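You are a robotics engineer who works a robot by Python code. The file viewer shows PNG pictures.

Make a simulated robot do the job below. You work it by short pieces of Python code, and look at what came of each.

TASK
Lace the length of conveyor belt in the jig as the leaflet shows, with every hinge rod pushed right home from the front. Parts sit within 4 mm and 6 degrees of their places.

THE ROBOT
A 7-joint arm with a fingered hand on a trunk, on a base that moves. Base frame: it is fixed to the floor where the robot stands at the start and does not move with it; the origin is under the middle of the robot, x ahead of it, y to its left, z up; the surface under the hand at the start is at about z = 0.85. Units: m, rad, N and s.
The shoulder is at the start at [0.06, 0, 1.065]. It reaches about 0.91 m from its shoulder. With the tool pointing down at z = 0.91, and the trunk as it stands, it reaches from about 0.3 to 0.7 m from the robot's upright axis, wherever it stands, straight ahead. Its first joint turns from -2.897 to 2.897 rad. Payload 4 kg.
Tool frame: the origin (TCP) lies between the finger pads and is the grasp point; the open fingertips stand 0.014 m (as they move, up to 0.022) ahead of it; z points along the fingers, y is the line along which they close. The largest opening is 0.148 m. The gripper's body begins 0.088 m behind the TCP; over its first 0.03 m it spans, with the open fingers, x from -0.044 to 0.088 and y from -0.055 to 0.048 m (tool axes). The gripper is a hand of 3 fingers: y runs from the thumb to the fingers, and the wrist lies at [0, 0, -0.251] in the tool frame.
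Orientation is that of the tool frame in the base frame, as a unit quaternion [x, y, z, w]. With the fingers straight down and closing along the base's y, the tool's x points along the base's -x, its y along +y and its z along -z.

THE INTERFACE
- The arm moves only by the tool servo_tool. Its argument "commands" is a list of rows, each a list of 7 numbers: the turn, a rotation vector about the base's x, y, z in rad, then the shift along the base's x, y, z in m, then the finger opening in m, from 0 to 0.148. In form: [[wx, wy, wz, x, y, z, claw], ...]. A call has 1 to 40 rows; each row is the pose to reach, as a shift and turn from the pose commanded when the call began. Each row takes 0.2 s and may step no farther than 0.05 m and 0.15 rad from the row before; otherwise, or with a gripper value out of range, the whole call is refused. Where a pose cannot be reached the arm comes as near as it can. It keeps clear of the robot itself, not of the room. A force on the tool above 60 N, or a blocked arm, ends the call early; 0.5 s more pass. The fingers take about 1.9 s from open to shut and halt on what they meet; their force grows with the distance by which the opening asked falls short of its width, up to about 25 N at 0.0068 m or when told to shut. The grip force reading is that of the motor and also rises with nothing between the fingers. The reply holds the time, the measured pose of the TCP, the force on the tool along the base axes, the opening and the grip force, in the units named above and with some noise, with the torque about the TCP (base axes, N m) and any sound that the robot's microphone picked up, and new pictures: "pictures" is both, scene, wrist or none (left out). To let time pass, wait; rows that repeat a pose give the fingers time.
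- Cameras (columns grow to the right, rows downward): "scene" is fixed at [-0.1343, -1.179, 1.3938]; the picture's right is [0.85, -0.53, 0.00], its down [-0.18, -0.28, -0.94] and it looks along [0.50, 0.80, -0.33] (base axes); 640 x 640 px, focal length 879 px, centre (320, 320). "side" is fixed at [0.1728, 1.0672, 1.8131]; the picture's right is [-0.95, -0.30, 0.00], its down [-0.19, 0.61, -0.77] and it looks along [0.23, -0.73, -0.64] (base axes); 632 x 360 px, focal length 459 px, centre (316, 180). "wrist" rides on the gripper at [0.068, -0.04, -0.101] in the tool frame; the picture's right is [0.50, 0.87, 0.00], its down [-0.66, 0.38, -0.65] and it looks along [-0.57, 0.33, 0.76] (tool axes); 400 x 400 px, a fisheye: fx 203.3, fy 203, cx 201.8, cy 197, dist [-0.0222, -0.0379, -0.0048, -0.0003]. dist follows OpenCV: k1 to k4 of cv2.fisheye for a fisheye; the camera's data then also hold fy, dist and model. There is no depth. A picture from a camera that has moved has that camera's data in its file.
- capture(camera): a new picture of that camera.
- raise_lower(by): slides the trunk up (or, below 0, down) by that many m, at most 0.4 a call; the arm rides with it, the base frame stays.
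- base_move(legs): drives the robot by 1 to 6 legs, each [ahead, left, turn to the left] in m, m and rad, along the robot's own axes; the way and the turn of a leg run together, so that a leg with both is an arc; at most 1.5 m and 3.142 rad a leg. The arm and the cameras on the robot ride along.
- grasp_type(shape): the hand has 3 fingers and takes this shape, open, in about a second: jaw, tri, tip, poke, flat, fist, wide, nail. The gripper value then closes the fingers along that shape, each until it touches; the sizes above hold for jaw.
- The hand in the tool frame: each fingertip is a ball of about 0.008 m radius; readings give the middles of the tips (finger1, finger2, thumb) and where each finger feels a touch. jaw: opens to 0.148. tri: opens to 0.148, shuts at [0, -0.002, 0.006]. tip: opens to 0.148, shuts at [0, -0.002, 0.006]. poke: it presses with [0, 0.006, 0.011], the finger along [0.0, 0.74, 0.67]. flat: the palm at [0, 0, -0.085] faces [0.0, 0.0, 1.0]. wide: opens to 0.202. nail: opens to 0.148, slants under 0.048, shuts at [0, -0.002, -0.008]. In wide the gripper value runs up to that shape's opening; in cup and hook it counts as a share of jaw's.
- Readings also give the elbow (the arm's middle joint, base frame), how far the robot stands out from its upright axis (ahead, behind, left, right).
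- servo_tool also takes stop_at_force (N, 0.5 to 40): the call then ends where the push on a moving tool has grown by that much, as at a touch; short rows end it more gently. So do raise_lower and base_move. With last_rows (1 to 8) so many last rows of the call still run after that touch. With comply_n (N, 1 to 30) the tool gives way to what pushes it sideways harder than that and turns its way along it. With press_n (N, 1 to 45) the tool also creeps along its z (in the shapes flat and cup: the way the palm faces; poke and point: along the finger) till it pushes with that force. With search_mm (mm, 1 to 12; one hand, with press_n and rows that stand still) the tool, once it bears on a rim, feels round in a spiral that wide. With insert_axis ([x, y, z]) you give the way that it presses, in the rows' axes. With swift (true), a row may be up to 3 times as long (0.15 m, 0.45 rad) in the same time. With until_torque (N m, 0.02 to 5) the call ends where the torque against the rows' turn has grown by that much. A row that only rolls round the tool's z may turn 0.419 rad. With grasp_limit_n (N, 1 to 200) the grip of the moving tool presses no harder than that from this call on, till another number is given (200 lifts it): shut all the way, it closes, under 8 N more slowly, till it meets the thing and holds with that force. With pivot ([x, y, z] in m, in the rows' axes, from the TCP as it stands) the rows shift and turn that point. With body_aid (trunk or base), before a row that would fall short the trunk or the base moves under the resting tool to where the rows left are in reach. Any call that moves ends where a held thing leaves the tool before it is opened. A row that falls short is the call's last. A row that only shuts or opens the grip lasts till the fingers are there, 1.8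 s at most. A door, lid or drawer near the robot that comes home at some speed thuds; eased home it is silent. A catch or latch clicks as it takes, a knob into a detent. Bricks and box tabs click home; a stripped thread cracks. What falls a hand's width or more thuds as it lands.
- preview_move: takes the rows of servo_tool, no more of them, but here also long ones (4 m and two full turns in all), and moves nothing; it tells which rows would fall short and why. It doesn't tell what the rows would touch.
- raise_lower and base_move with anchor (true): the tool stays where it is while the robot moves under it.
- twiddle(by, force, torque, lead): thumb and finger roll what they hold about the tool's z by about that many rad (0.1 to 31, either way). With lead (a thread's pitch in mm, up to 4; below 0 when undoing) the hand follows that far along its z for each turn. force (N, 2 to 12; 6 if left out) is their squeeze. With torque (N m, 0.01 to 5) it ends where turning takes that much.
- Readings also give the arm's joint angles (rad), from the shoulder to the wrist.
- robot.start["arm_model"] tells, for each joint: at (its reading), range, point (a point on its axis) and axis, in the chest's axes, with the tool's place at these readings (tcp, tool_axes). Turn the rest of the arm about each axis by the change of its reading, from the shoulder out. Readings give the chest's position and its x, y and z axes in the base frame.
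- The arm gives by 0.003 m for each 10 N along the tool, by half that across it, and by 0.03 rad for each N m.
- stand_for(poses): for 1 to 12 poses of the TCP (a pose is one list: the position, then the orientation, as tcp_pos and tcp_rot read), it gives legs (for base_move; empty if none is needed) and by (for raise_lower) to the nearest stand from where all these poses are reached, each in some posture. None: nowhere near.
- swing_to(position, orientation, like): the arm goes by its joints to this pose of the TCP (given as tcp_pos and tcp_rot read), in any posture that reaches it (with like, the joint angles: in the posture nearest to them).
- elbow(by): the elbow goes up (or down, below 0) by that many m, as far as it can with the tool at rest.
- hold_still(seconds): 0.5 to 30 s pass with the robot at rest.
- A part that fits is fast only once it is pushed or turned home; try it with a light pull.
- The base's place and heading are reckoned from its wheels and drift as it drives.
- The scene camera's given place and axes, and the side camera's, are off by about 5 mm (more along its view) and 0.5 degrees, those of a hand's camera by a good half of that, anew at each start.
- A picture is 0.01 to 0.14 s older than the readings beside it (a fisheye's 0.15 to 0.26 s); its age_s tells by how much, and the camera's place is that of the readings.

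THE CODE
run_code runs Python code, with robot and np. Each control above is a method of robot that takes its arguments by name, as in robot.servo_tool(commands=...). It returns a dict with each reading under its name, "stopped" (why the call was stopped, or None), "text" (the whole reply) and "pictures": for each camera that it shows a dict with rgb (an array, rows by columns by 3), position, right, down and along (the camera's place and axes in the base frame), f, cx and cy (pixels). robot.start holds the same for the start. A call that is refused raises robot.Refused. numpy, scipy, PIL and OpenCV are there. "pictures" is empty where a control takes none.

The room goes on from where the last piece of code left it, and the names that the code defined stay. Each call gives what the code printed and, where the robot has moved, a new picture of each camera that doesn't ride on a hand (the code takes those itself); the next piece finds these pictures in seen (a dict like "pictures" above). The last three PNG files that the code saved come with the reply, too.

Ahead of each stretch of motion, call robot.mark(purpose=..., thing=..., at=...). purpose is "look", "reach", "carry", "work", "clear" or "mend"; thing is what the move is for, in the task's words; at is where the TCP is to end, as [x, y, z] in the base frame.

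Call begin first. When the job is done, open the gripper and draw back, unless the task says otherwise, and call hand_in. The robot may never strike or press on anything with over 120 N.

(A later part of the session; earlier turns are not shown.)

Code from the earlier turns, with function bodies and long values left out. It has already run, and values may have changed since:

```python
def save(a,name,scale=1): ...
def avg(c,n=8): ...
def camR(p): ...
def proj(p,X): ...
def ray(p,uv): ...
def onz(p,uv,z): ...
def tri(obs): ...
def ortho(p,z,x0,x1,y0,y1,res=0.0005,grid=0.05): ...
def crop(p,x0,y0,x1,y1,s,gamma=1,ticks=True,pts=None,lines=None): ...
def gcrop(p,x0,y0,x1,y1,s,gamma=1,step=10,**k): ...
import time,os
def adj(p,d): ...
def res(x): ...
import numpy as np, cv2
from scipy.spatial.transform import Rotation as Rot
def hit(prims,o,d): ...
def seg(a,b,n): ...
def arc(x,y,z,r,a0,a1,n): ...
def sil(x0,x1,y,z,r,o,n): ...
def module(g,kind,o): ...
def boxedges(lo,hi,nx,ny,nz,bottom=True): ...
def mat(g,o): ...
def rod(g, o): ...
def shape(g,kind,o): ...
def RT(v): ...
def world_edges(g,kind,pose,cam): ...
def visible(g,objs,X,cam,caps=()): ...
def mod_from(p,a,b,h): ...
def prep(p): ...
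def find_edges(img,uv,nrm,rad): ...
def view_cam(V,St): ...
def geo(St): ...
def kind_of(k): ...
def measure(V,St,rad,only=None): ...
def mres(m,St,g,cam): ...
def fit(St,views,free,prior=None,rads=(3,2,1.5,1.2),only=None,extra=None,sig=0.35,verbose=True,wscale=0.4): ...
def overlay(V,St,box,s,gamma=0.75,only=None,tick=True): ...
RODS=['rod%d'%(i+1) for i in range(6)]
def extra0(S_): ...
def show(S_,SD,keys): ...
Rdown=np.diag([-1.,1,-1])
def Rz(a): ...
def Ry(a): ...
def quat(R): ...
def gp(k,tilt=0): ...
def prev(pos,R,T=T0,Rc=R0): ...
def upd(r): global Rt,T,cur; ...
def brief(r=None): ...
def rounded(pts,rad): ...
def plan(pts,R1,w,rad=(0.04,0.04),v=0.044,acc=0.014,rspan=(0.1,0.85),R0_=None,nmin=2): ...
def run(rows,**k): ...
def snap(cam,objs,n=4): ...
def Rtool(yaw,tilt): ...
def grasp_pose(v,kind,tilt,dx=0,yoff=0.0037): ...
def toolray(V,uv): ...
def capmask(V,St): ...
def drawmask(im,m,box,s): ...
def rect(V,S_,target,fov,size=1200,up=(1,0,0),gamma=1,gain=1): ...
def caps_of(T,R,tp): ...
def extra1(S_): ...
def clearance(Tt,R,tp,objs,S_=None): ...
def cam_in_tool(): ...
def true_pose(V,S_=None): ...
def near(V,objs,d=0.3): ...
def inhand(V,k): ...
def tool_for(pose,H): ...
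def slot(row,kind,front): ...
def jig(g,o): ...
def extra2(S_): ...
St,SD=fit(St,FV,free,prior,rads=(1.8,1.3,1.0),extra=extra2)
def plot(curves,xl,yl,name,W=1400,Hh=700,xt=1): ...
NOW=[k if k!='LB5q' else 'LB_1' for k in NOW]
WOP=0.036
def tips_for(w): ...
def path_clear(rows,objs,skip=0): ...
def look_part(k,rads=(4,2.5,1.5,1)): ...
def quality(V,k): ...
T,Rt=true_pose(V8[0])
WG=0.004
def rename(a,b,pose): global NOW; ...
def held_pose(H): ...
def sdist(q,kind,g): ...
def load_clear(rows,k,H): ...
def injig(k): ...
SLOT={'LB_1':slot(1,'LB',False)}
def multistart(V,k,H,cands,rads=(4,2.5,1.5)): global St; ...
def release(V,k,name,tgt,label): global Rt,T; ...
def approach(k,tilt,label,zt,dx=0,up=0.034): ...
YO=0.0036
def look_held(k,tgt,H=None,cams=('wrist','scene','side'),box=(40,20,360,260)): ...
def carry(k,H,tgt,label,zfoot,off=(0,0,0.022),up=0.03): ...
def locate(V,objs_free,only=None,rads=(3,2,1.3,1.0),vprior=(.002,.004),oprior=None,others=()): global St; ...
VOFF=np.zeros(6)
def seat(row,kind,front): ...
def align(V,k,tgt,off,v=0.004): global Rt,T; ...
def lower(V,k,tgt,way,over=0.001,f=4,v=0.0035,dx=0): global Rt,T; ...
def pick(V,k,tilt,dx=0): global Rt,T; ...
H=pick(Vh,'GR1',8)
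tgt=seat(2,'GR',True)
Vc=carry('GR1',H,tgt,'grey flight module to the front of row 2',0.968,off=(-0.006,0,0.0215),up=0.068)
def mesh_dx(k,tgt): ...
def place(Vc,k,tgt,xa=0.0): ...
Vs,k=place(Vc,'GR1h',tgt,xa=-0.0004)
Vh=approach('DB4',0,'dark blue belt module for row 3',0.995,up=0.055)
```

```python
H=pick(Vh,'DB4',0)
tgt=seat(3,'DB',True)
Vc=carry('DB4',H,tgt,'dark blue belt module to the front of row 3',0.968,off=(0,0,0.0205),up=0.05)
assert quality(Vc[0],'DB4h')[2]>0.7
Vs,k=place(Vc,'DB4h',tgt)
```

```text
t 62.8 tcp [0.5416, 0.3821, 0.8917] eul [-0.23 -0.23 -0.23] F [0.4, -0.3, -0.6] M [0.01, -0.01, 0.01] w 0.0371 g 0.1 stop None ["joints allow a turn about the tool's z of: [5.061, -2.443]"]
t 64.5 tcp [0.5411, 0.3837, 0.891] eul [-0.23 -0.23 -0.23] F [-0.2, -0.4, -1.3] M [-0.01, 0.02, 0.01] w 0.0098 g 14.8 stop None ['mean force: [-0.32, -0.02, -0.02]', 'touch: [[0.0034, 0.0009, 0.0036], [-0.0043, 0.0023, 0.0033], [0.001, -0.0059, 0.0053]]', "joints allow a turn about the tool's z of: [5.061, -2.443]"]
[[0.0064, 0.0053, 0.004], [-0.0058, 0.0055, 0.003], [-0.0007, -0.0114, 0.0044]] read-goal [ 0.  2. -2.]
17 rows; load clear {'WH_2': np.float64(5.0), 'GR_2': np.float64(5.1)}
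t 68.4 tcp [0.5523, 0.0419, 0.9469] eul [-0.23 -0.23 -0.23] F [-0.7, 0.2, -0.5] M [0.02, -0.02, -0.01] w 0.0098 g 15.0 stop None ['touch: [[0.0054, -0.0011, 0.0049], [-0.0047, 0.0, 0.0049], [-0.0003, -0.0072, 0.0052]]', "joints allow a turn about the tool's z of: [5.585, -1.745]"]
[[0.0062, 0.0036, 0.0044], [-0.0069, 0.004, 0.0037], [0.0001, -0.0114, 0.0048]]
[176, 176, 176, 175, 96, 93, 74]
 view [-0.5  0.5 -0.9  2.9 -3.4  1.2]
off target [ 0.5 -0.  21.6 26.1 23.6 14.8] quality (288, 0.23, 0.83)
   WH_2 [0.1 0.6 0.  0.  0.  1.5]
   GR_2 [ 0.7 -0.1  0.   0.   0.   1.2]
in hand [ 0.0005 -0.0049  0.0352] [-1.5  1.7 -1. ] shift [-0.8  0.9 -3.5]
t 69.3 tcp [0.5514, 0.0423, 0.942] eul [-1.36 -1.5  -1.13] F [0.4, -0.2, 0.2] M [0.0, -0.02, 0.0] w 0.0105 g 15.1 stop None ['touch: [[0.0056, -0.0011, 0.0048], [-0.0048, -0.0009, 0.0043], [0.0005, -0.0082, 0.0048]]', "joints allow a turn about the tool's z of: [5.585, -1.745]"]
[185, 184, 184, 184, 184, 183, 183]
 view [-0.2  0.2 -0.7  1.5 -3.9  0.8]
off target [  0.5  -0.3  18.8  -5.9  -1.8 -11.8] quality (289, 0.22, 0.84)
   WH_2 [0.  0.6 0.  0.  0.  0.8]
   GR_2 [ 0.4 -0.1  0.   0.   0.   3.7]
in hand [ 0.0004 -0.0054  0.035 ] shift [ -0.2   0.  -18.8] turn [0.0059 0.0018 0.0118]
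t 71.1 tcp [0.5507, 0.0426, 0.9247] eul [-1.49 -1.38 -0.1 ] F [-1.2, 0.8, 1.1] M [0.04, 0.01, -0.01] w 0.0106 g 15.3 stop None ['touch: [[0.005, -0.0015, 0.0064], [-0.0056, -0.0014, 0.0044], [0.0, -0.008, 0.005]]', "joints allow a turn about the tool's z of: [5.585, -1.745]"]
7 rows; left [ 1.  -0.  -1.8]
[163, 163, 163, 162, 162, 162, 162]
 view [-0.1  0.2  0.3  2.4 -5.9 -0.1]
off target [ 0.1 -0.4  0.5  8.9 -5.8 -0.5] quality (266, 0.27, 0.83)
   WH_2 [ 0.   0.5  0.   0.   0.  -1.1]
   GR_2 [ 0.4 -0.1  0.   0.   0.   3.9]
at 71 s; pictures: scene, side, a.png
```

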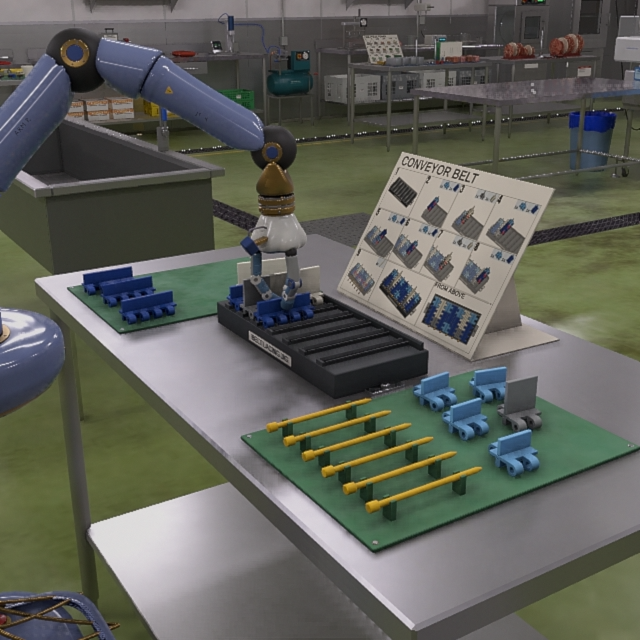

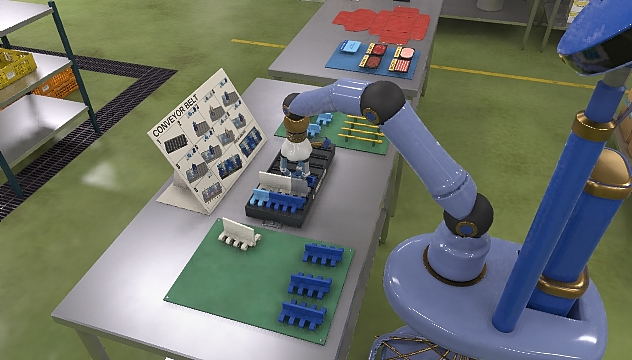

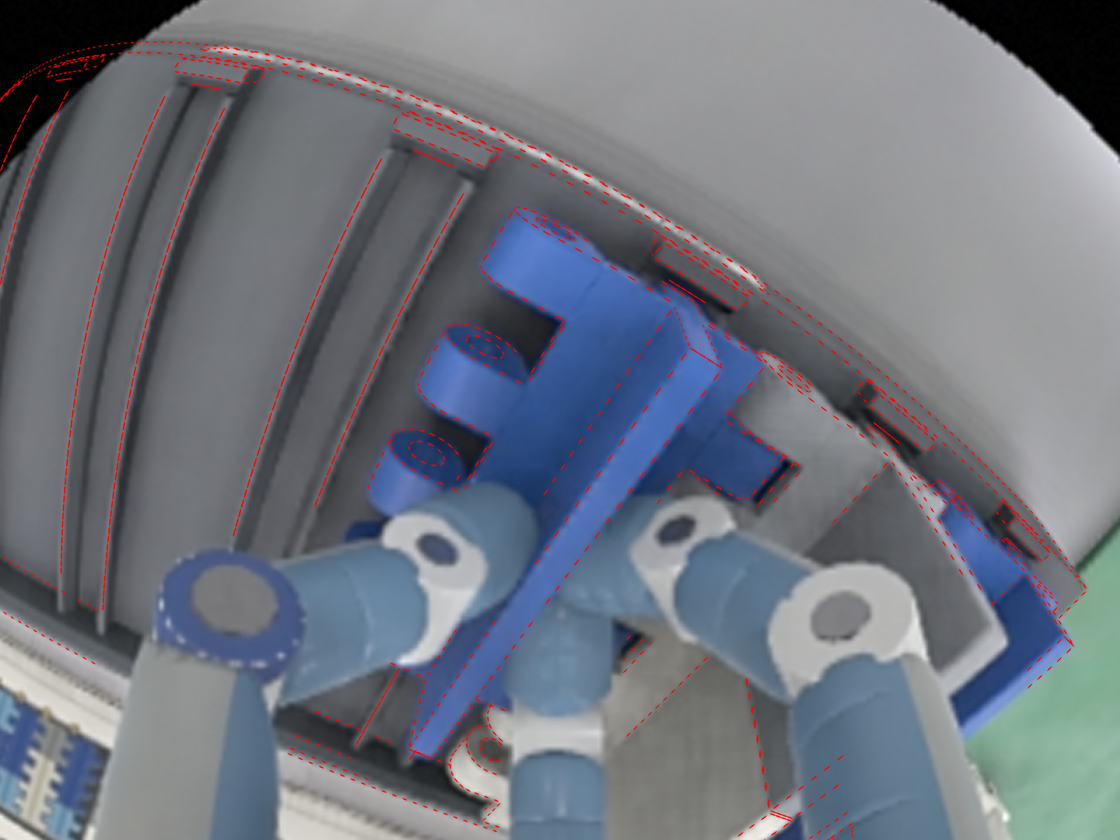

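```python
release(Vs[0],k,'DB_3',tgt,'dark blue belt module in row 3')
run(plan([T+[0,0,0.052]],Rt,WOP,v=0.02,acc=0.009))
g_,R_=grasp_pose(St['LB1'],'LB',0,yoff=YO)
robot.mark(purpose='reach',thing='light blue belt module for row 3',at=g_.tolist())
r=upd(robot.base_move(legs=[[0,-0.30,0]])); brief(); print(r['text'][-330:])
Vb=[snap(c,NOW,4) for c in('wrist','scene')]
save(overlay(Vb[0],St,(0,0,400,340),3),'a.png')
```

```text
t 72.7 tcp [0.5507, 0.0423, 0.9245] eul [-1.49 -1.38 -0.1 ] F [0.0, 0.8, -0.1] M [0.0, 0.02, -0.01] w 0.0367 g 0.1 stop None ['mean force: [-0.08, 0.71, 0.1]', "joints allow a turn about the tool's z of: [5.585, -1.745]"]
t 74.2 tcp [0.5517, 0.0434, 0.9748] eul [-1.49 -1.38 -0.1 ] F [0.0, 0.1, -0.2] M [-0.04, -0.01, 0.02] w 0.0359 g 0.2 stop None ["joints allow a turn about the tool's z of: [5.585, -1.047]"]
t 76.5 tcp [0.5511, -0.2549, 0.9748] eul [-1.38 -1.37  0.25] F [0.2, 0.4, -0.1] M [-0.01, -0.01, 0.02] w 0.0359 g 0.1 stop None []
.593, -0.489, 1.473, 0.283, 1.114, -2.114]
elbow: [0.275, -0.1016, 1.327]
trunk travel left (down, up): [-0.5, 0.09]
robot x, y, heading: [0.0021, -0.0798, 0.008]
stands out: [0.611, 0.285, 0.324, 0.299]
chest position: [0.0004, -0.0805, 1.0647]
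chest axes: [[1.0, 0.0064, -0.0001], [-0.0064, 1.0, -0.0007], [0.0001, 0.0007, 1.0]]
at 76 s; pictures: scene, side, a.png
```

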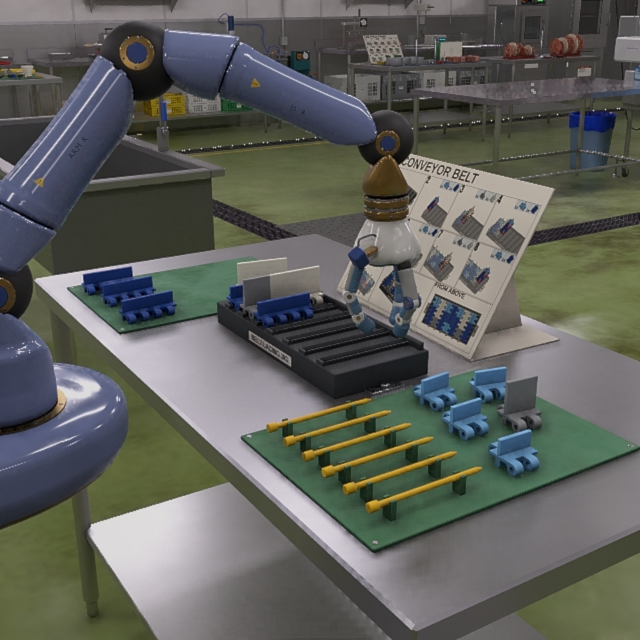

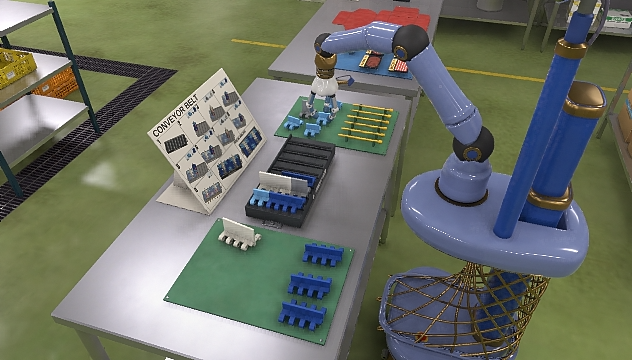

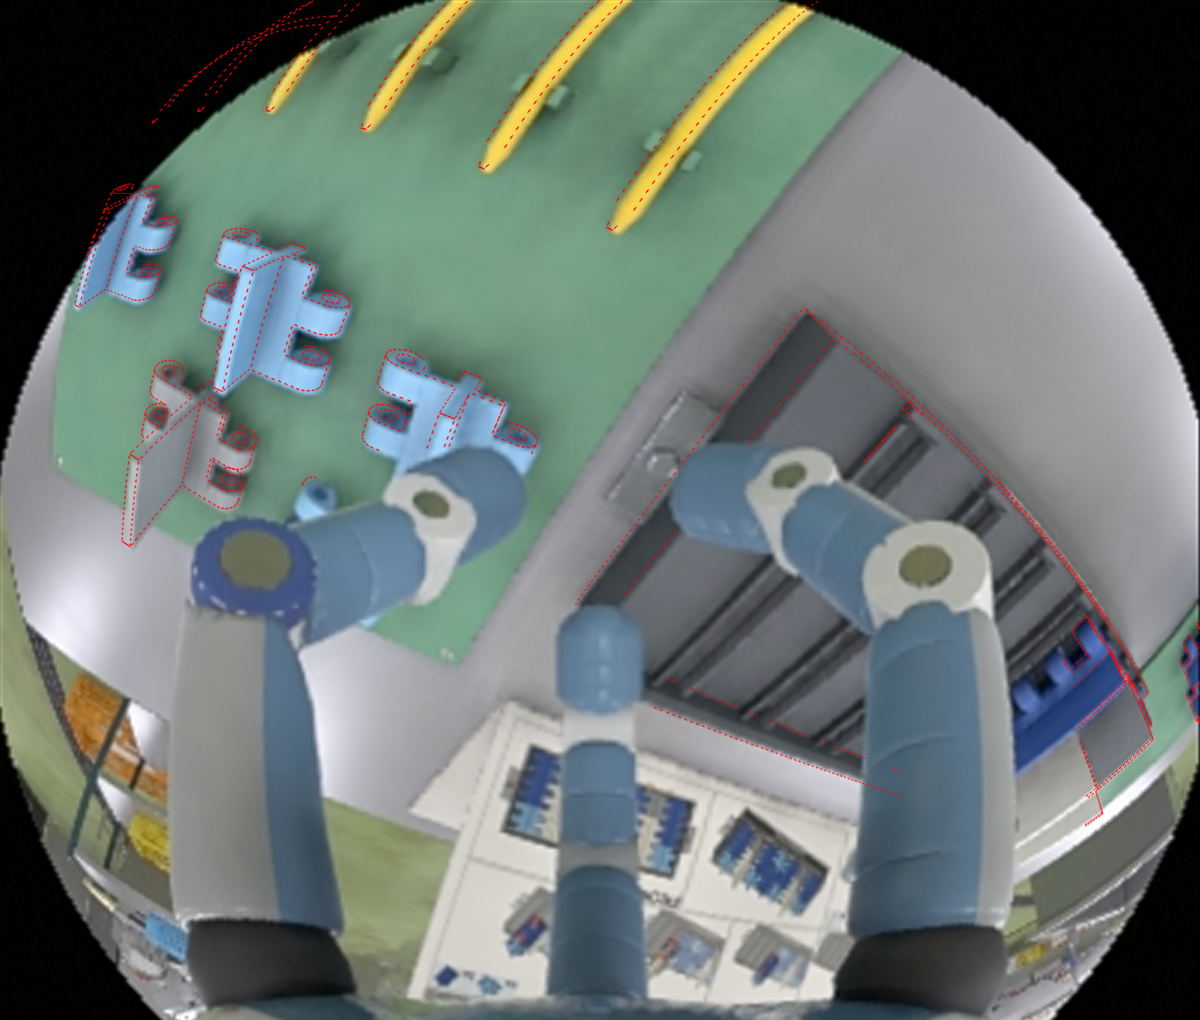

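```python
V=Vb[0]
right=['LB1','LB2','LB3','LB4','GR2']
locate(V,{},only=right+['jig']+RODS,rads=(3,2,1.3),vprior=(.003,.006))
fr={k:[0,1,5] for k in right+RODS}
old={k:St[k].copy() for k in fr}
locate(V,fr,only=right+['jig']+RODS,rads=(2,1.3,1),vprior=(.003,.006),others=[Vb[1]],oprior={k:(St[k].copy(),[.001]*3+[.01]*3) for k in fr})
for k in fr: print(k,St[k],((St[k]-old[k])*1000).round(1))
T,Rt=true_pose(V)
g_,R_=grasp_pose(St['LB1'],'LB',0,yoff=YO); hv=g_+[0,0,0.028]
rows=plan([np.r_[hv[:2],hv[2]+0.03],hv],R_,WOP,rad=(0.05,0.027),v=0.03,acc=0.009,rspan=(0,0.8)); print(path_clear(rows,NOW))
run(rows); Vh=look_part('LB1')
```

```text
view [-0.7 -2.5 -0.3  6.6 -3.  -0.9]
LB1 [ 0.6071 -0.2985  0.8538  0.      0.      0.0806] [-0.  -0.2  0.   0.   0.  -0.7]
LB2 [ 0.6895 -0.3226  0.8538  0.      0.     -0.2214] [-0.   0.   0.   0.   0.   0.4]
LB3 [ 0.5864 -0.3886  0.8538  0.      0.      0.0074] [-0.  -0.1  0.   0.   0.  -1.4]
LB4 [ 0.5762 -0.4909  0.8538  0.      0.     -0.038 ] [ 0.  -0.1  0.   0.   0.  -1.5]
GR2 [ 0.661  -0.4127  0.8538  0.      0.     -0.0995] [ 0.  0.  0.  0.  0. -3.]
rod1 [ 0.3433 -0.2844  0.8767  0.      0.     -0.0025] [ 0.   0.2  0.   0.   0.  -0.3]
rod2 [ 0.3431 -0.3293  0.8767  0.      0.     -0.0036] [ 0.   0.1  0.   0.   0.  -1. ]
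rod3 [ 0.3433 -0.3747  0.8767  0.      0.      0.0008] [ 0.  -0.   0.   0.   0.   0.7]
rod4 [ 0.3432 -0.4197  0.8767  0.      0.     -0.0007] [-0.  -0.   0.   0.   0.  -0.2]
rod5 [ 0.3433 -0.4648  0.8767  0.      0.      0.0009] [ 0.  -0.   0.   0.   0.  -0.3]
rod6 [ 0.3432 -0.5099  0.8767  0.      0.     -0.0013] [ 0.  -0.   0.   0.   0.  -0.1]
{}
t 78.1 tcp [0.6061, -0.2918, 0.9219] eul [-0.35 -0.1   4.7 ] F [-1.0, 0.4, 0.2] M [-0.01, -0.01, -0.02] w 0.0359 g 0.1 stop None ["joints allow a turn about the tool's z of: [5.585, -1.222]"]
 view [ 0.8  0.2  3.5  1.3  0.  -1.1]
moved [-0.1549 -0.0135  0.4434] quality (238, 0.2, 0.84)
at 78 s; pictures: scene, side, a.png
```

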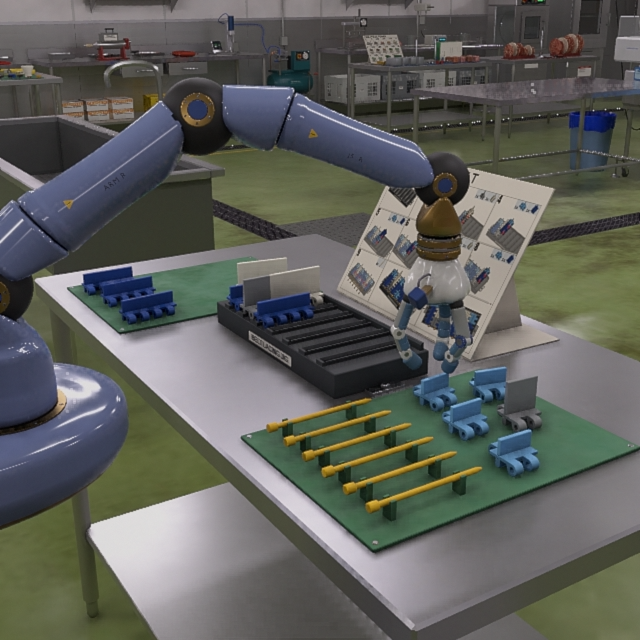

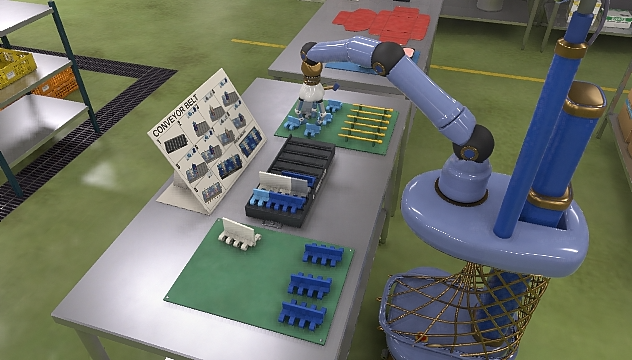

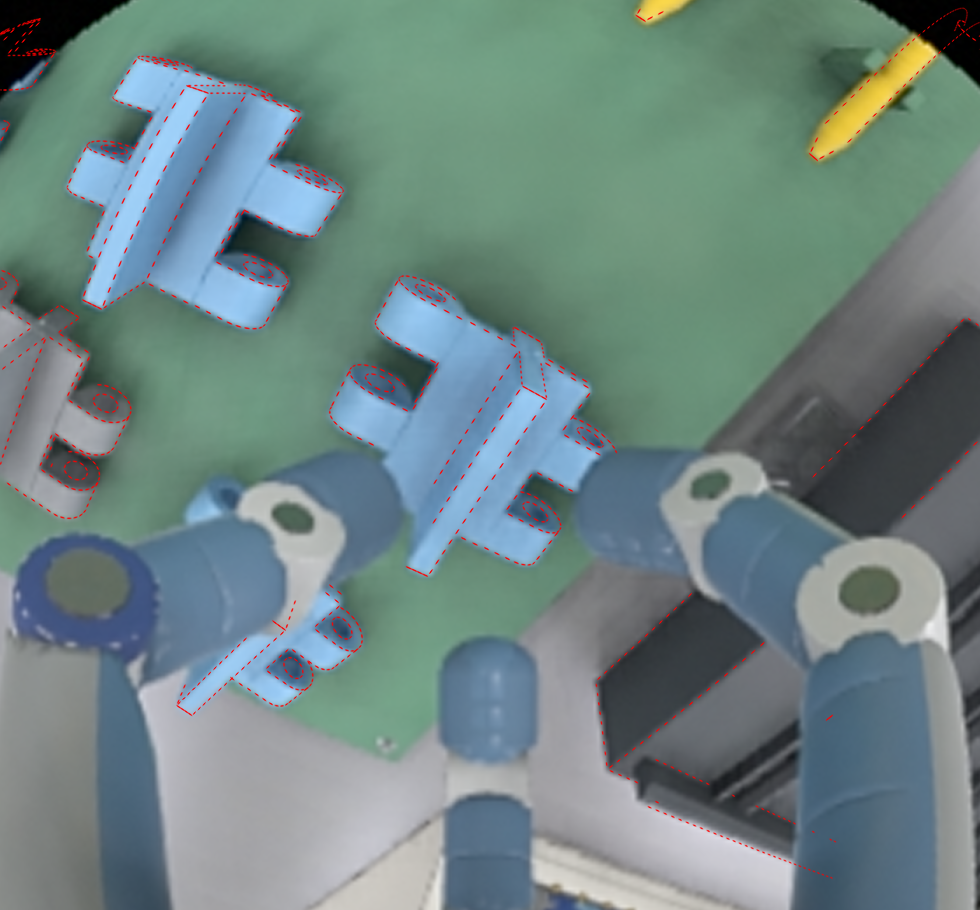

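```python
print(true_pose(Vh)[0],Vh['tcp'],true_pose(Vb[0])[0],Vb[0]['tcp'])
def comp(H):
    """the fingers usually draw the module up 2 mm and turn it a little as they settle"""
    Q=Rot.from_rotvec([-0.028,0,-0.012]).as_matrix(); piv=np.array([0,-0.0036,0.005])
    return piv+Q@(H[0]-piv)+[0,0,-0.0015],Q@H[1]
H=comp(pick(Vh,'LB1',0)); print(H[0],Rot.from_matrix(H[1]@Rdown).as_euler('xyz',degrees=True))
tgt=seat(3,'LB',False)
Vc=carry('LB1',H,tgt,'light blue belt module to the back of row 3',0.942,off=(0.005,0,0.0205),up=0.045)
```

```text
[ 0.6074 -0.2924  0.9239] [ 0.6061 -0.2918  0.9219] [ 0.5524 -0.2578  0.9742] [ 0.5511 -0.2549  0.9748]
t 79.6 tcp [0.6064, -0.2952, 0.891] eul [-0.1   0.35  4.59] F [0.8, 0.3, -0.4] M [-0.01, 0.01, 0.0] w 0.0359 g 0.1 stop None ["joints allow a turn about the tool's z of: [5.585, -1.396]"]
t 81.2 tcp [0.6066, -0.2952, 0.8909] eul [-0.1   0.35  4.59] F [-0.1, 0.5, 0.0] M [0.01, 0.01, -0.02] w 0.0089 g 15.2 stop None ['mean force: [-0.1, -0.13, 0.12]', 'touch: [[0.0043, 0.0024, 0.0042], [-0.0048, 0.0023, 0.0038], [0.0009, -0.0063, 0.0043]]', "joints allow a turn about the tool's z of: [5.585, -1.396]"]
[[0.0061, 0.0046, 0.0035], [-0.0061, 0.0051, 0.0033], [-0.0002, -0.0107, 0.0051]] read-goal [-0.  -0.2 -2.1]
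[ 0.     -0.0026  0.0377] [-1.6042 -0.0096 -0.6875]
16 rows; load clear {'DB_3': np.float64(5.9), 'WH_2': np.float64(5.4), 'jig': np.float64(7.3)}
t 84.7 tcp [0.6326, 0.0402, 0.9441] eul [-1.72  0.45 -0.35] F [0.9, 0.4, -0.8] M [-0.03, -0.03, 0.0] w 0.0089 g 15.1 stop None ['touch: [-, [-0.0025, 0.0016, 0.0048], [-0.0001, -0.0064, 0.0058]]', "joints allow a turn about the tool's z of: [4.887, -1.745]"]
[[0.0068, 0.0047, 0.0024], [-0.0046, 0.005, 0.0035], [-0.0002, -0.0107, 0.0051]]
[110, 110, 110, 110, 108, 94, 45]
 view [ 1.6  1.5  0.  -5.4  1.5 -3.9]
off target [ 5.9  0.5 20.2 17.5  3.  -6.8] quality (154, 0.23, 0.78)
   DB_3 [-0.6 -0.9  0.   0.   0.  -4.6]
   WH_2 [-0.4  0.6  0.   0.   0.  -5.7]
   GR_2 [0.4 0.1 0.  0.  0.  3.2]
at 85 s; pictures: scene, side, a.png
```

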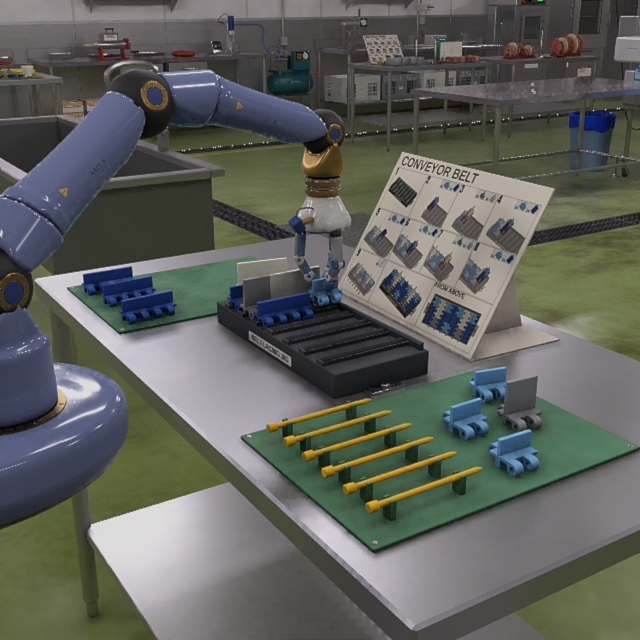

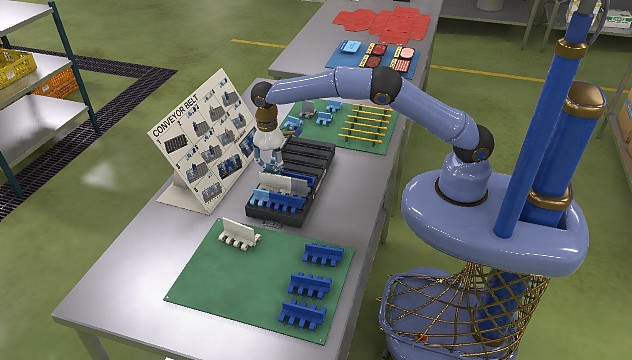

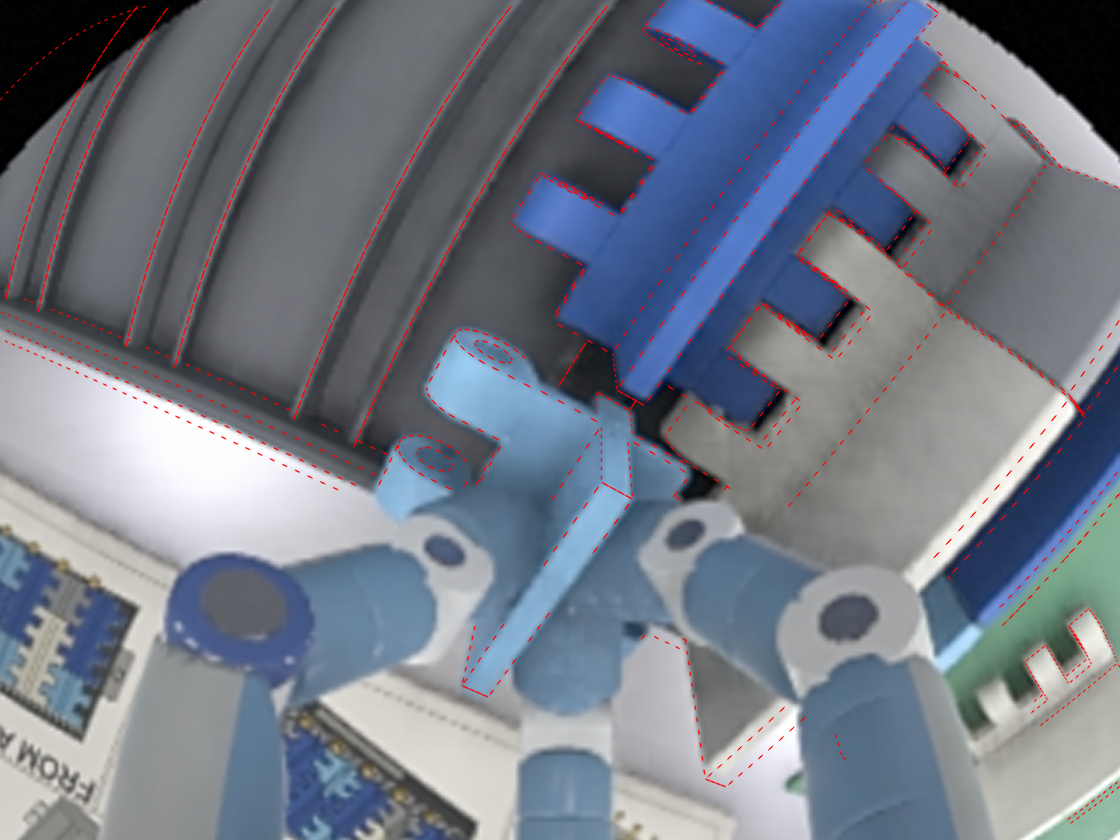

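```python
def score(V,S_,only):
    g=geo(S_); cam=view_cam(V,S_); s=0
    for m in measure(V,S_,1.5,only): s+=float(np.sum(m['w']*np.exp(-(mres(m,S_,g,cam)/0.5)**2)))
    return s
def view_multi(V,only,rads=(4,2.8,1.8,1.2)):
    global St
    best=[]; i=V['id']
    for e in [np.zeros(6)]+[np.eye(6)[j]*s*(0.002 if j<3 else 0.008) for j in(0,1,2,3,4) for s in(1,-1)]:
        S_=dict(St); S_[i]=VOFF+e
        S_,_=fit(S_,[V],{i:range(6)},{i:(VOFF,[.0015]*3+[.004]*3)},rads=rads,only=only,verbose=False)
        best.append((score(V,S_,only),S_[i]))
        top=sorted([b[0] for b in best])[::-1]
        if len(best)>=4 and top[3]>0.98*top[0]: break
    best.sort(key=lambda b:-b[0]); St[i]=best[0][1]; print('view',[round(b[0]) for b in best],(St[i]*1000).round(1))
def look_held(k,tgt,H=None,cams=('wrist','scene','side'),box=(40,20,360,260),V=None):
    V=V or [snap(c,NOW,4) for c in cams]
    nb=[o for o in NOW if injig(o) and o!=k and abs(St[o][1]-tgt[1])<0.06 and not o.startswith('rod')]
    only=['jig',k]+[o for o in NOW if injig(o) and abs(St[o][1]-tgt[1])<0.16]
    view_multi(V[0],[o for o in only if o!=k])
    if H is not None: multistart(V[0],k,H,[([r_,0,0],[dx,dy,0]) for r_,dx,dy in[(0,0,0),(-.06,0,0),(.06,0,0),(0,0,-.002),(0,0,.002),(0,.002,0),(0,-.002,0)]],rads=(3.5,2.2,1.4))
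    fr={k:range(6)}; fr.update({o:[0,1,5] for o in nb})
    locate(V[0],fr,only=only,rads=(1.5,1.2,1),vprior=(.0015,.004),others=V[1:],oprior={o:(St[o].copy(),[.0005]*3+[.005]*3) for o in nb})
    print('off target',((St[k]-tgt)*1000).round(1),'quality',quality(V[0],k),quality(V[0],'jig'))
    for o in nb: print('  ',o,((St[o]-SLOT[o])*1000)[[0,1,5]].round(1),end='')
    print(); save(overlay(V[0],St,box,3.5,0.7),'a.png'); return V
St['DB_3']=SLOT['DB_3']+[0.0001,-0.0004,0,0,0,0]; St['WH_2']=SLOT['WH_2']+[0,0.0005,0,0,0,0]
Vc=look_held('LB1h',tgt,H,V=Vc)
```

```text
view [718, 718, 717, 717, 540, 432, 296, 294] [ 2.5  1.8  2.5  2.9 -1.2  1.1]
[109, 109, 108, 108, 108, 106, 50]
 view [ 2.3  1.8  2.5  2.1 -2.6  0.6]
off target [ 6.4  0.9 24.4 32.  -8.9 -4.6] quality (162, 0.2, 0.86) (338, 0.12, 0.96)
   DB_3 [-0.3 -0.3  1.8]   WH_2 [0.2 0.5 1.5]   GR_2 [ 0.4 -0.2  2.9]
at 85 s; pictures: a.png
```

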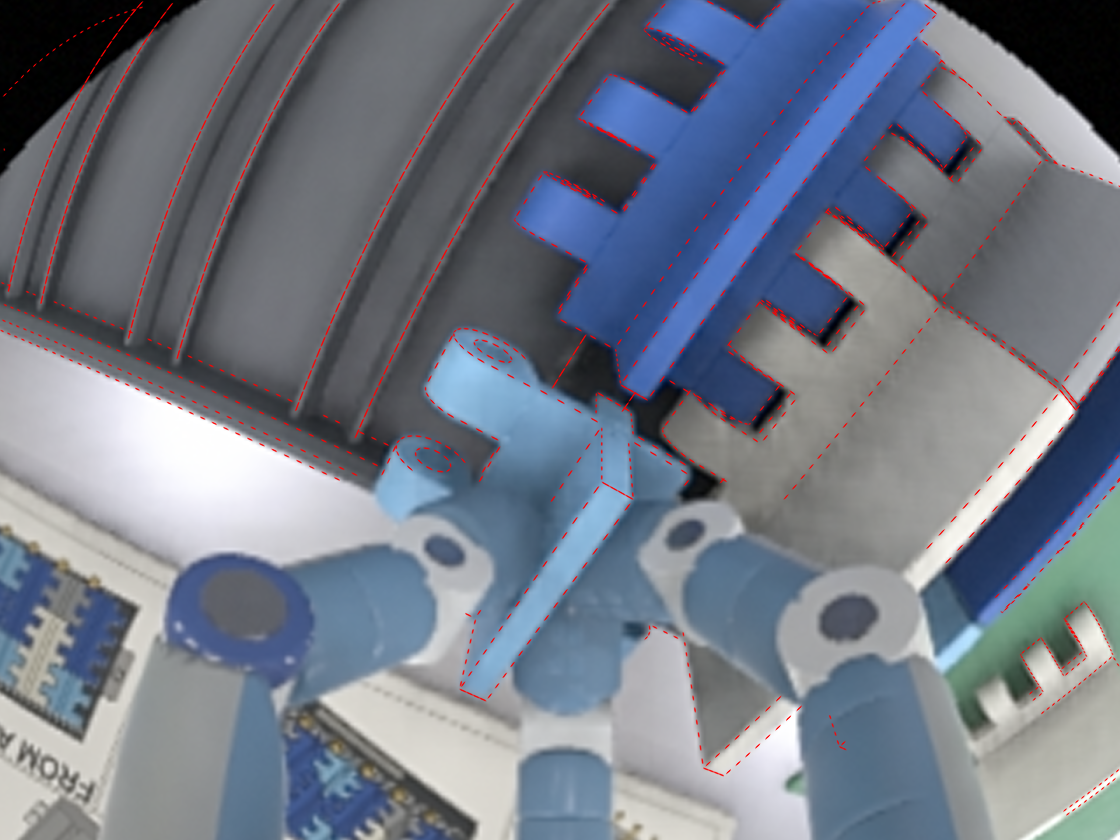

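```python
VOFF=np.array([0.0013,0.0006,0.0018,0,0,0])
Vs,k=place(Vc,'LB1h',tgt,xa=0.0004)
```

```text
in hand [-0.0003 -0.003   0.0335] [-3.5 -0.9 -0.1] shift [-5.5  0.2 -6.3]
t 85.9 tcp [0.6269, 0.04, 0.937] eul [-3.67  0.55 -0.59] F [-0.6, 0.6, -1.0] M [-0.03, -0.01, -0.01] w 0.0089 g 14.5 stop None ['touch: [-, [-0.0032, 0.0018, 0.0041], [-0.0001, -0.0055, 0.0052]]', "joints allow a turn about the tool's z of: [4.887, -1.745]"]
view [731, 731, 731, 731] [ 2.2  0.7 -1.3  2.2 -2.3  1.5]
[106, 106, 106, 106, 106, 106, 106]
 view [ 2.1  0.7 -1.3  1.9 -2.9  1.8]
off target [ 0.8 -0.7 14.2 -8.  -2.6 -4.8] quality (150, 0.2, 0.85) (348, 0.13, 0.95)
   DB_3 [-0.4 -0.3  4.1]   WH_2 [0.  0.5 2.7]   GR_2 [ 0.4 -0.2  2.2]
in hand [-0.0005 -0.0029  0.0344] shift [ -0.7   0.5 -14.2] turn [0.008  0.0027 0.0048]
t 87.4 tcp [0.6249, 0.0413, 0.9225] eul [-3.44  1.15 -0.03] F [0.1, 1.2, -0.7] M [-0.01, -0.02, 0.03] w 0.0089 g 14.9 stop None ['touch: [-, -, [-0.0003, -0.0064, 0.0051]]', "joints allow a turn about the tool's z of: [4.887, -1.745]"]
6 rows; left [ 3.3  0.  -0.3]
view [625, 625, 625, 624] [ 1.1  0.5  1.1  3.4 -1.7  1.2]
[96, 96, 95, 95, 95, 95, 95]
 view [ 0.7  0.6  1.2  2.  -2.   2. ]
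off target [ -0.7   0.1   0.8 -11.8   7.5   2.1] quality (131, 0.22, 0.85) (298, 0.12, 0.94)
   DB_3 [-0.9 -0.3  2. ]   WH_2 [-0.4  0.4  0.1]   GR_2 [ 0.1 -0.1  0.1]
at 87 s; pictures: scene, side, a.png
```

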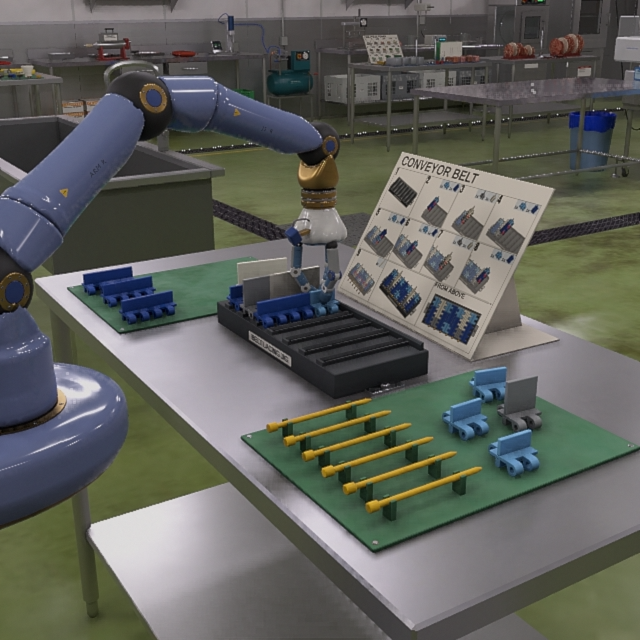

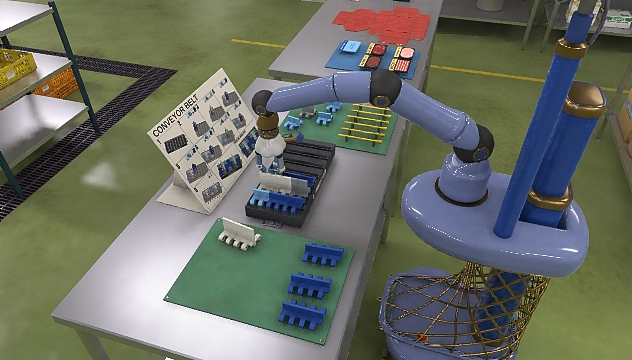

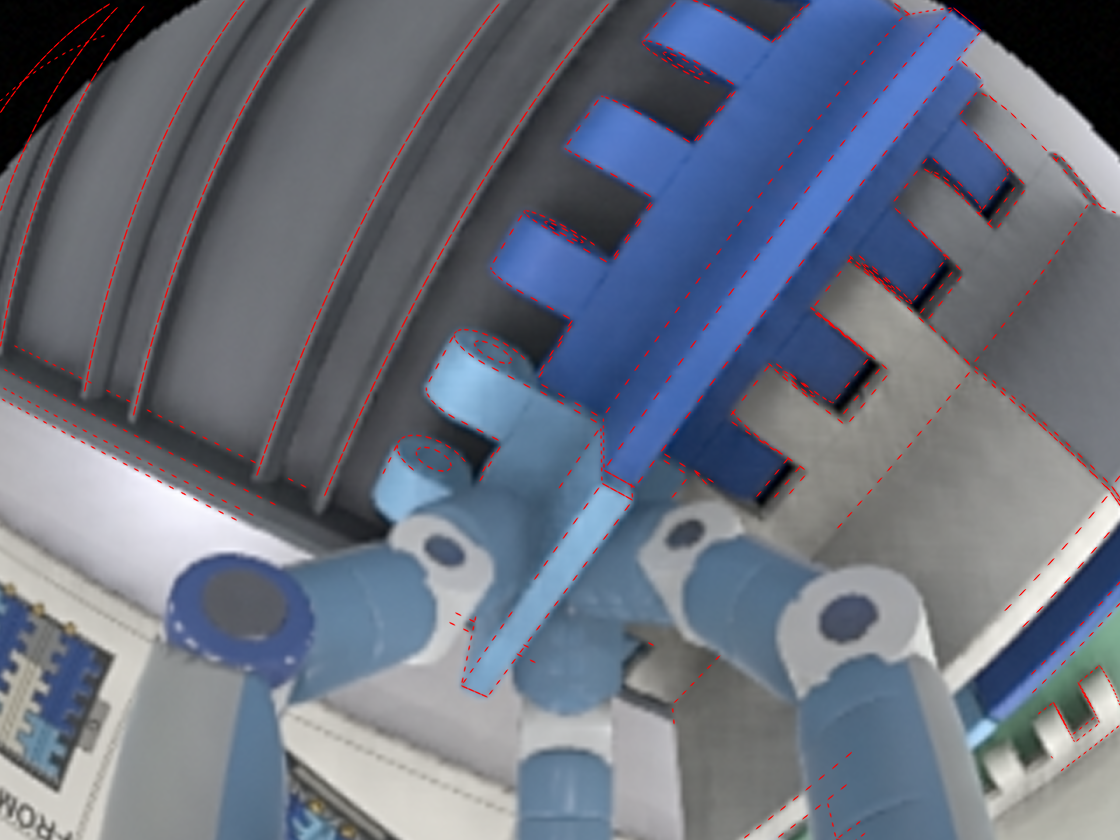

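```python
time.sleep(1.0)
Vold=Vs
Vs=look_held(k,tgt,inhand(Vs[0],k))
print(Vs[0]['p']['position'],Vold[0]['p']['position'],Vs[0]['p']['age_s'],np.abs(Vs[0]['img']-Vold[0]['img']).mean())
print(true_pose(Vs[0])[0],true_pose(Vold[0])[0])
```

```text
view [645, 645, 645, 645] [ 0.7  0.6  1.2  2.  -2.1  2. ]
[96, 96, 96, 95, 95, 95, 95]
 view [ 0.6  0.6  1.1  1.6 -1.9  2.2]
off target [ -0.8   0.1   0.6 -13.3   8.3   2.4] quality (130, 0.23, 0.85) (297, 0.12, 0.94)
   DB_3 [-1.  -0.3  1.9]   WH_2 [-0.5  0.4 -0.9]   GR_2 [ 0.  -0.1 -1.3]
[0.5599 0.008  1.027 ] [0.5599 0.008  1.027 ] 0.22 0.9542729
[0.6271 0.0416 0.9238] [0.6271 0.0416 0.9238]
at 87 s; pictures: a.png
```

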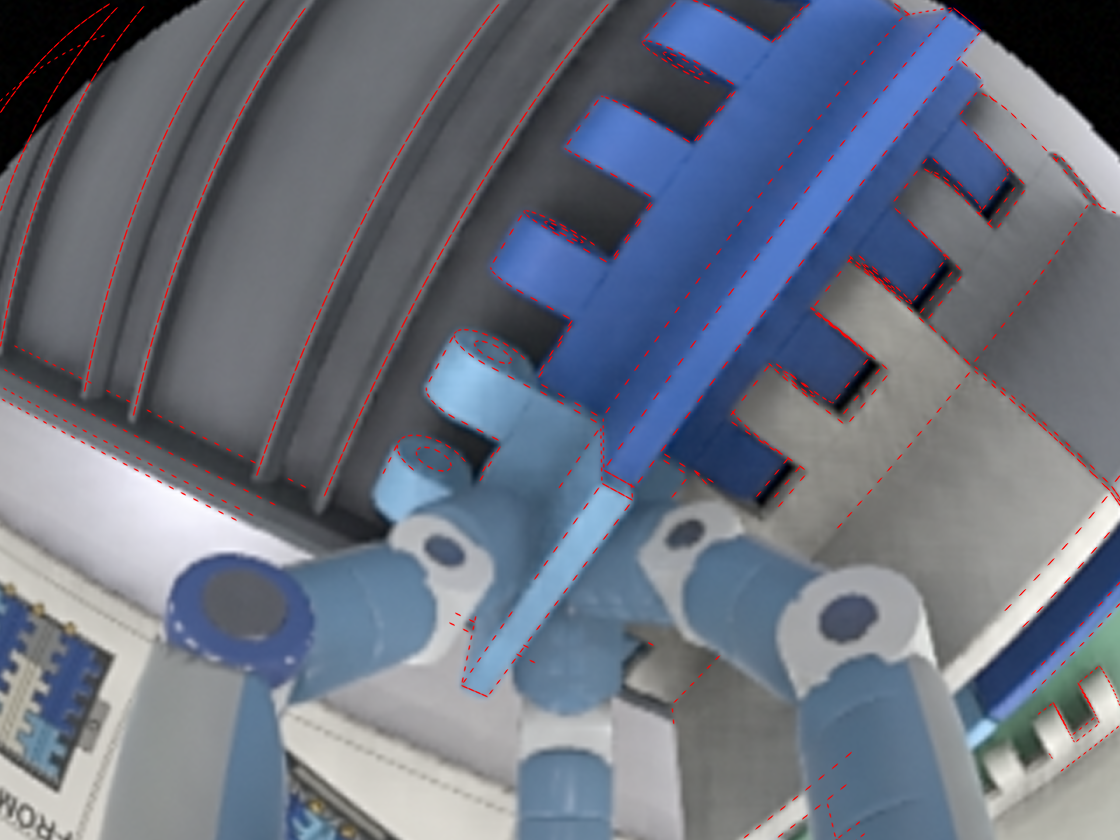

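```python
def tail(rows):
    """ease into the last pose, so that the lagging hand camera shows it at rest"""
    a=np.array(rows[-2] if len(rows)>1 else [0]*6+[rows[-1][6]]); b=np.array(rows[-1])
    return rows[:-1]+[list(a+(b-a)*0.85),list(b),list(b)]
def approach(k,tilt,label,zt,dx=0,up=0.034,via=None):
    g_,R_=grasp_pose(St[k],k[:2],tilt,dx=dx,yoff=YO); hv=g_+[0,0,0.044 if k[:2] in('GR','WH') else 0.028]
    rows=tail(plan([np.r_[T[:2],zt],np.r_[hv[:2],zt],hv],R_,WOP,rad=[(zt-T[2]-up*.7,0.04),(0.06,max(zt-hv[2]-0.004,0.001))],v=0.042,acc=0.010,rspan=(0.15,0.85)))
    cl=path_clear(rows,NOW,1); print(len(rows),'rows; clear',cl)
    assert min(list(cl.values())+[9])>1.0
    pv=robot.preview_move(commands=[[float(x) for x in r] for r in rows])['text']; assert pv.startswith('every row'),pv
    robot.mark(purpose='reach',thing=label,at=g_.tolist())
    run(rows)
    return look_part(k)
def look_part(k,rads=(3,2,1.3,1)):
    V=snap('wrist',NOW,4); old=St[k].copy(); only=near(V,NOW,0.22)
    view_multi(V,only)
    locate(V,{k:[0,1,5]},only=only,rads=rads,vprior=(.0015,.004),oprior={k:(old,[.002]*3+[.03]*3)})
    V['q']=quality(V,k); print('moved',((St[k]-old)[[0,1,5]]*1000).round(1),'quality',V['q'],'read-true',((V['tcp']-true_pose(V)[0])*1000).round(1))
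    save(overlay(V,St,(60,20,340,280),3),'a.png'); return V
def carry(k,H,tgt,label,zfoot,off=(0,0,0.022),up=0.03):
    p_,R_=tool_for(tgt,H); hv=p_+off; zt=zfoot+p_[2]-tgt[2]
    rows=tail(plan([np.r_[T[:2],zt],np.r_[hv[:2],zt],hv],R_,WG,rad=[(zt-T[2]-up,0.035),(0.03,max(zt-hv[2]-0.004,0.001))],v=0.038,acc=0.009,rspan=(0.22,0.85)))
    cl=load_clear(rows,k,H); print(len(rows),'rows; load clear',{a:float(b) for a,b in cl.items()})
    assert min(list(cl.values())+[9])>1.0
    pv=robot.preview_move(commands=[[float(x) for x in r] for r in rows])['text']; assert pv.startswith('every row'),pv
    robot.mark(purpose='carry',thing=label,at=p_.tolist())
    run(rows)
    rename(k,k+'h',held_pose(H)); return look_held(k+'h',tgt,H)
def align(V,k,tgt,off,v=0.004):
    global T,Rt
    H=inhand(V,k); p_,R_=tool_for(tgt,H); T,Rt=true_pose(V)
    print('in hand',H[0],Rot.from_matrix(H[1]@Rdown).as_euler('xyz',degrees=True).round(1),'shift',((p_+off-T)*1000).round(1))
    rows=plan([p_+off],R_,WG,v=v,acc=v,rspan=(0,1)); run(rows+[rows[-1]])
    T,Rt=p_+off,R_
    n=k+'a'; rename(k,n,held_pose(H)); return n,H
def brief(r=None):
    r=r or cur
    e=Rot.from_matrix(Rot.from_quat(r['tcp_rot']).as_matrix()@Rdown.T).as_euler('xyz',degrees=True)
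    keys=('time_s','tcp_pos','tcp_rot','contact_force','ft_torque','gripper_width','grasp_force','shape','fingertips','joint','elbow','trunk travel','robot x','stands out','chest','stopped')
    ex=[l for l in r['text'].split('\n') if not l.startswith(keys)]
    print('t',r['time_s'],'tcp',r['tcp_pos'],'eul',e.round(1),'F',r['contact_force'],'w',r['gripper_width'],'g',r['grasp_force'],'stop',r['stopped'] and r['stopped'][:90],ex)
release(Vs[0],k,'LB_3',tgt,'light blue belt module in row 3')
Vh=approach('DB3',6,'dark blue belt module for row 4',0.99,up=0.06)
```

```text
t 88.3 tcp [0.625, 0.0414, 0.9224] eul [-3.4  1.1 -0. ] F [0.1, -0.2, -0.4] w 0.0359 g 0.1 stop None ['mean force: [0.29, 0.14, 0.22]']
21 rows; clear {'LB_3': 9.0, 'DB_3': 9.9, 'WH_2': 11.4}
t 92.6 tcp [0.3898, 0.4689, 0.919] eul [ 0.  -5.8 -0.3] F [-0.6, 0.5, 0.0] w 0.0359 g 0.0 stop None []
view [588, 587, 587, 586] [ 0.8  1.4 -1.   1.5 -2.3 -3.3]
 view [ 0.6  1.5 -0.8  0.7 -1.7 -3. ]
moved [-0.2  0.1 -1.8] quality (407, 0.21, 0.85) read-true [-1.1 -0.8  0.9]
at 93 s; pictures: scene, side, a.png
```

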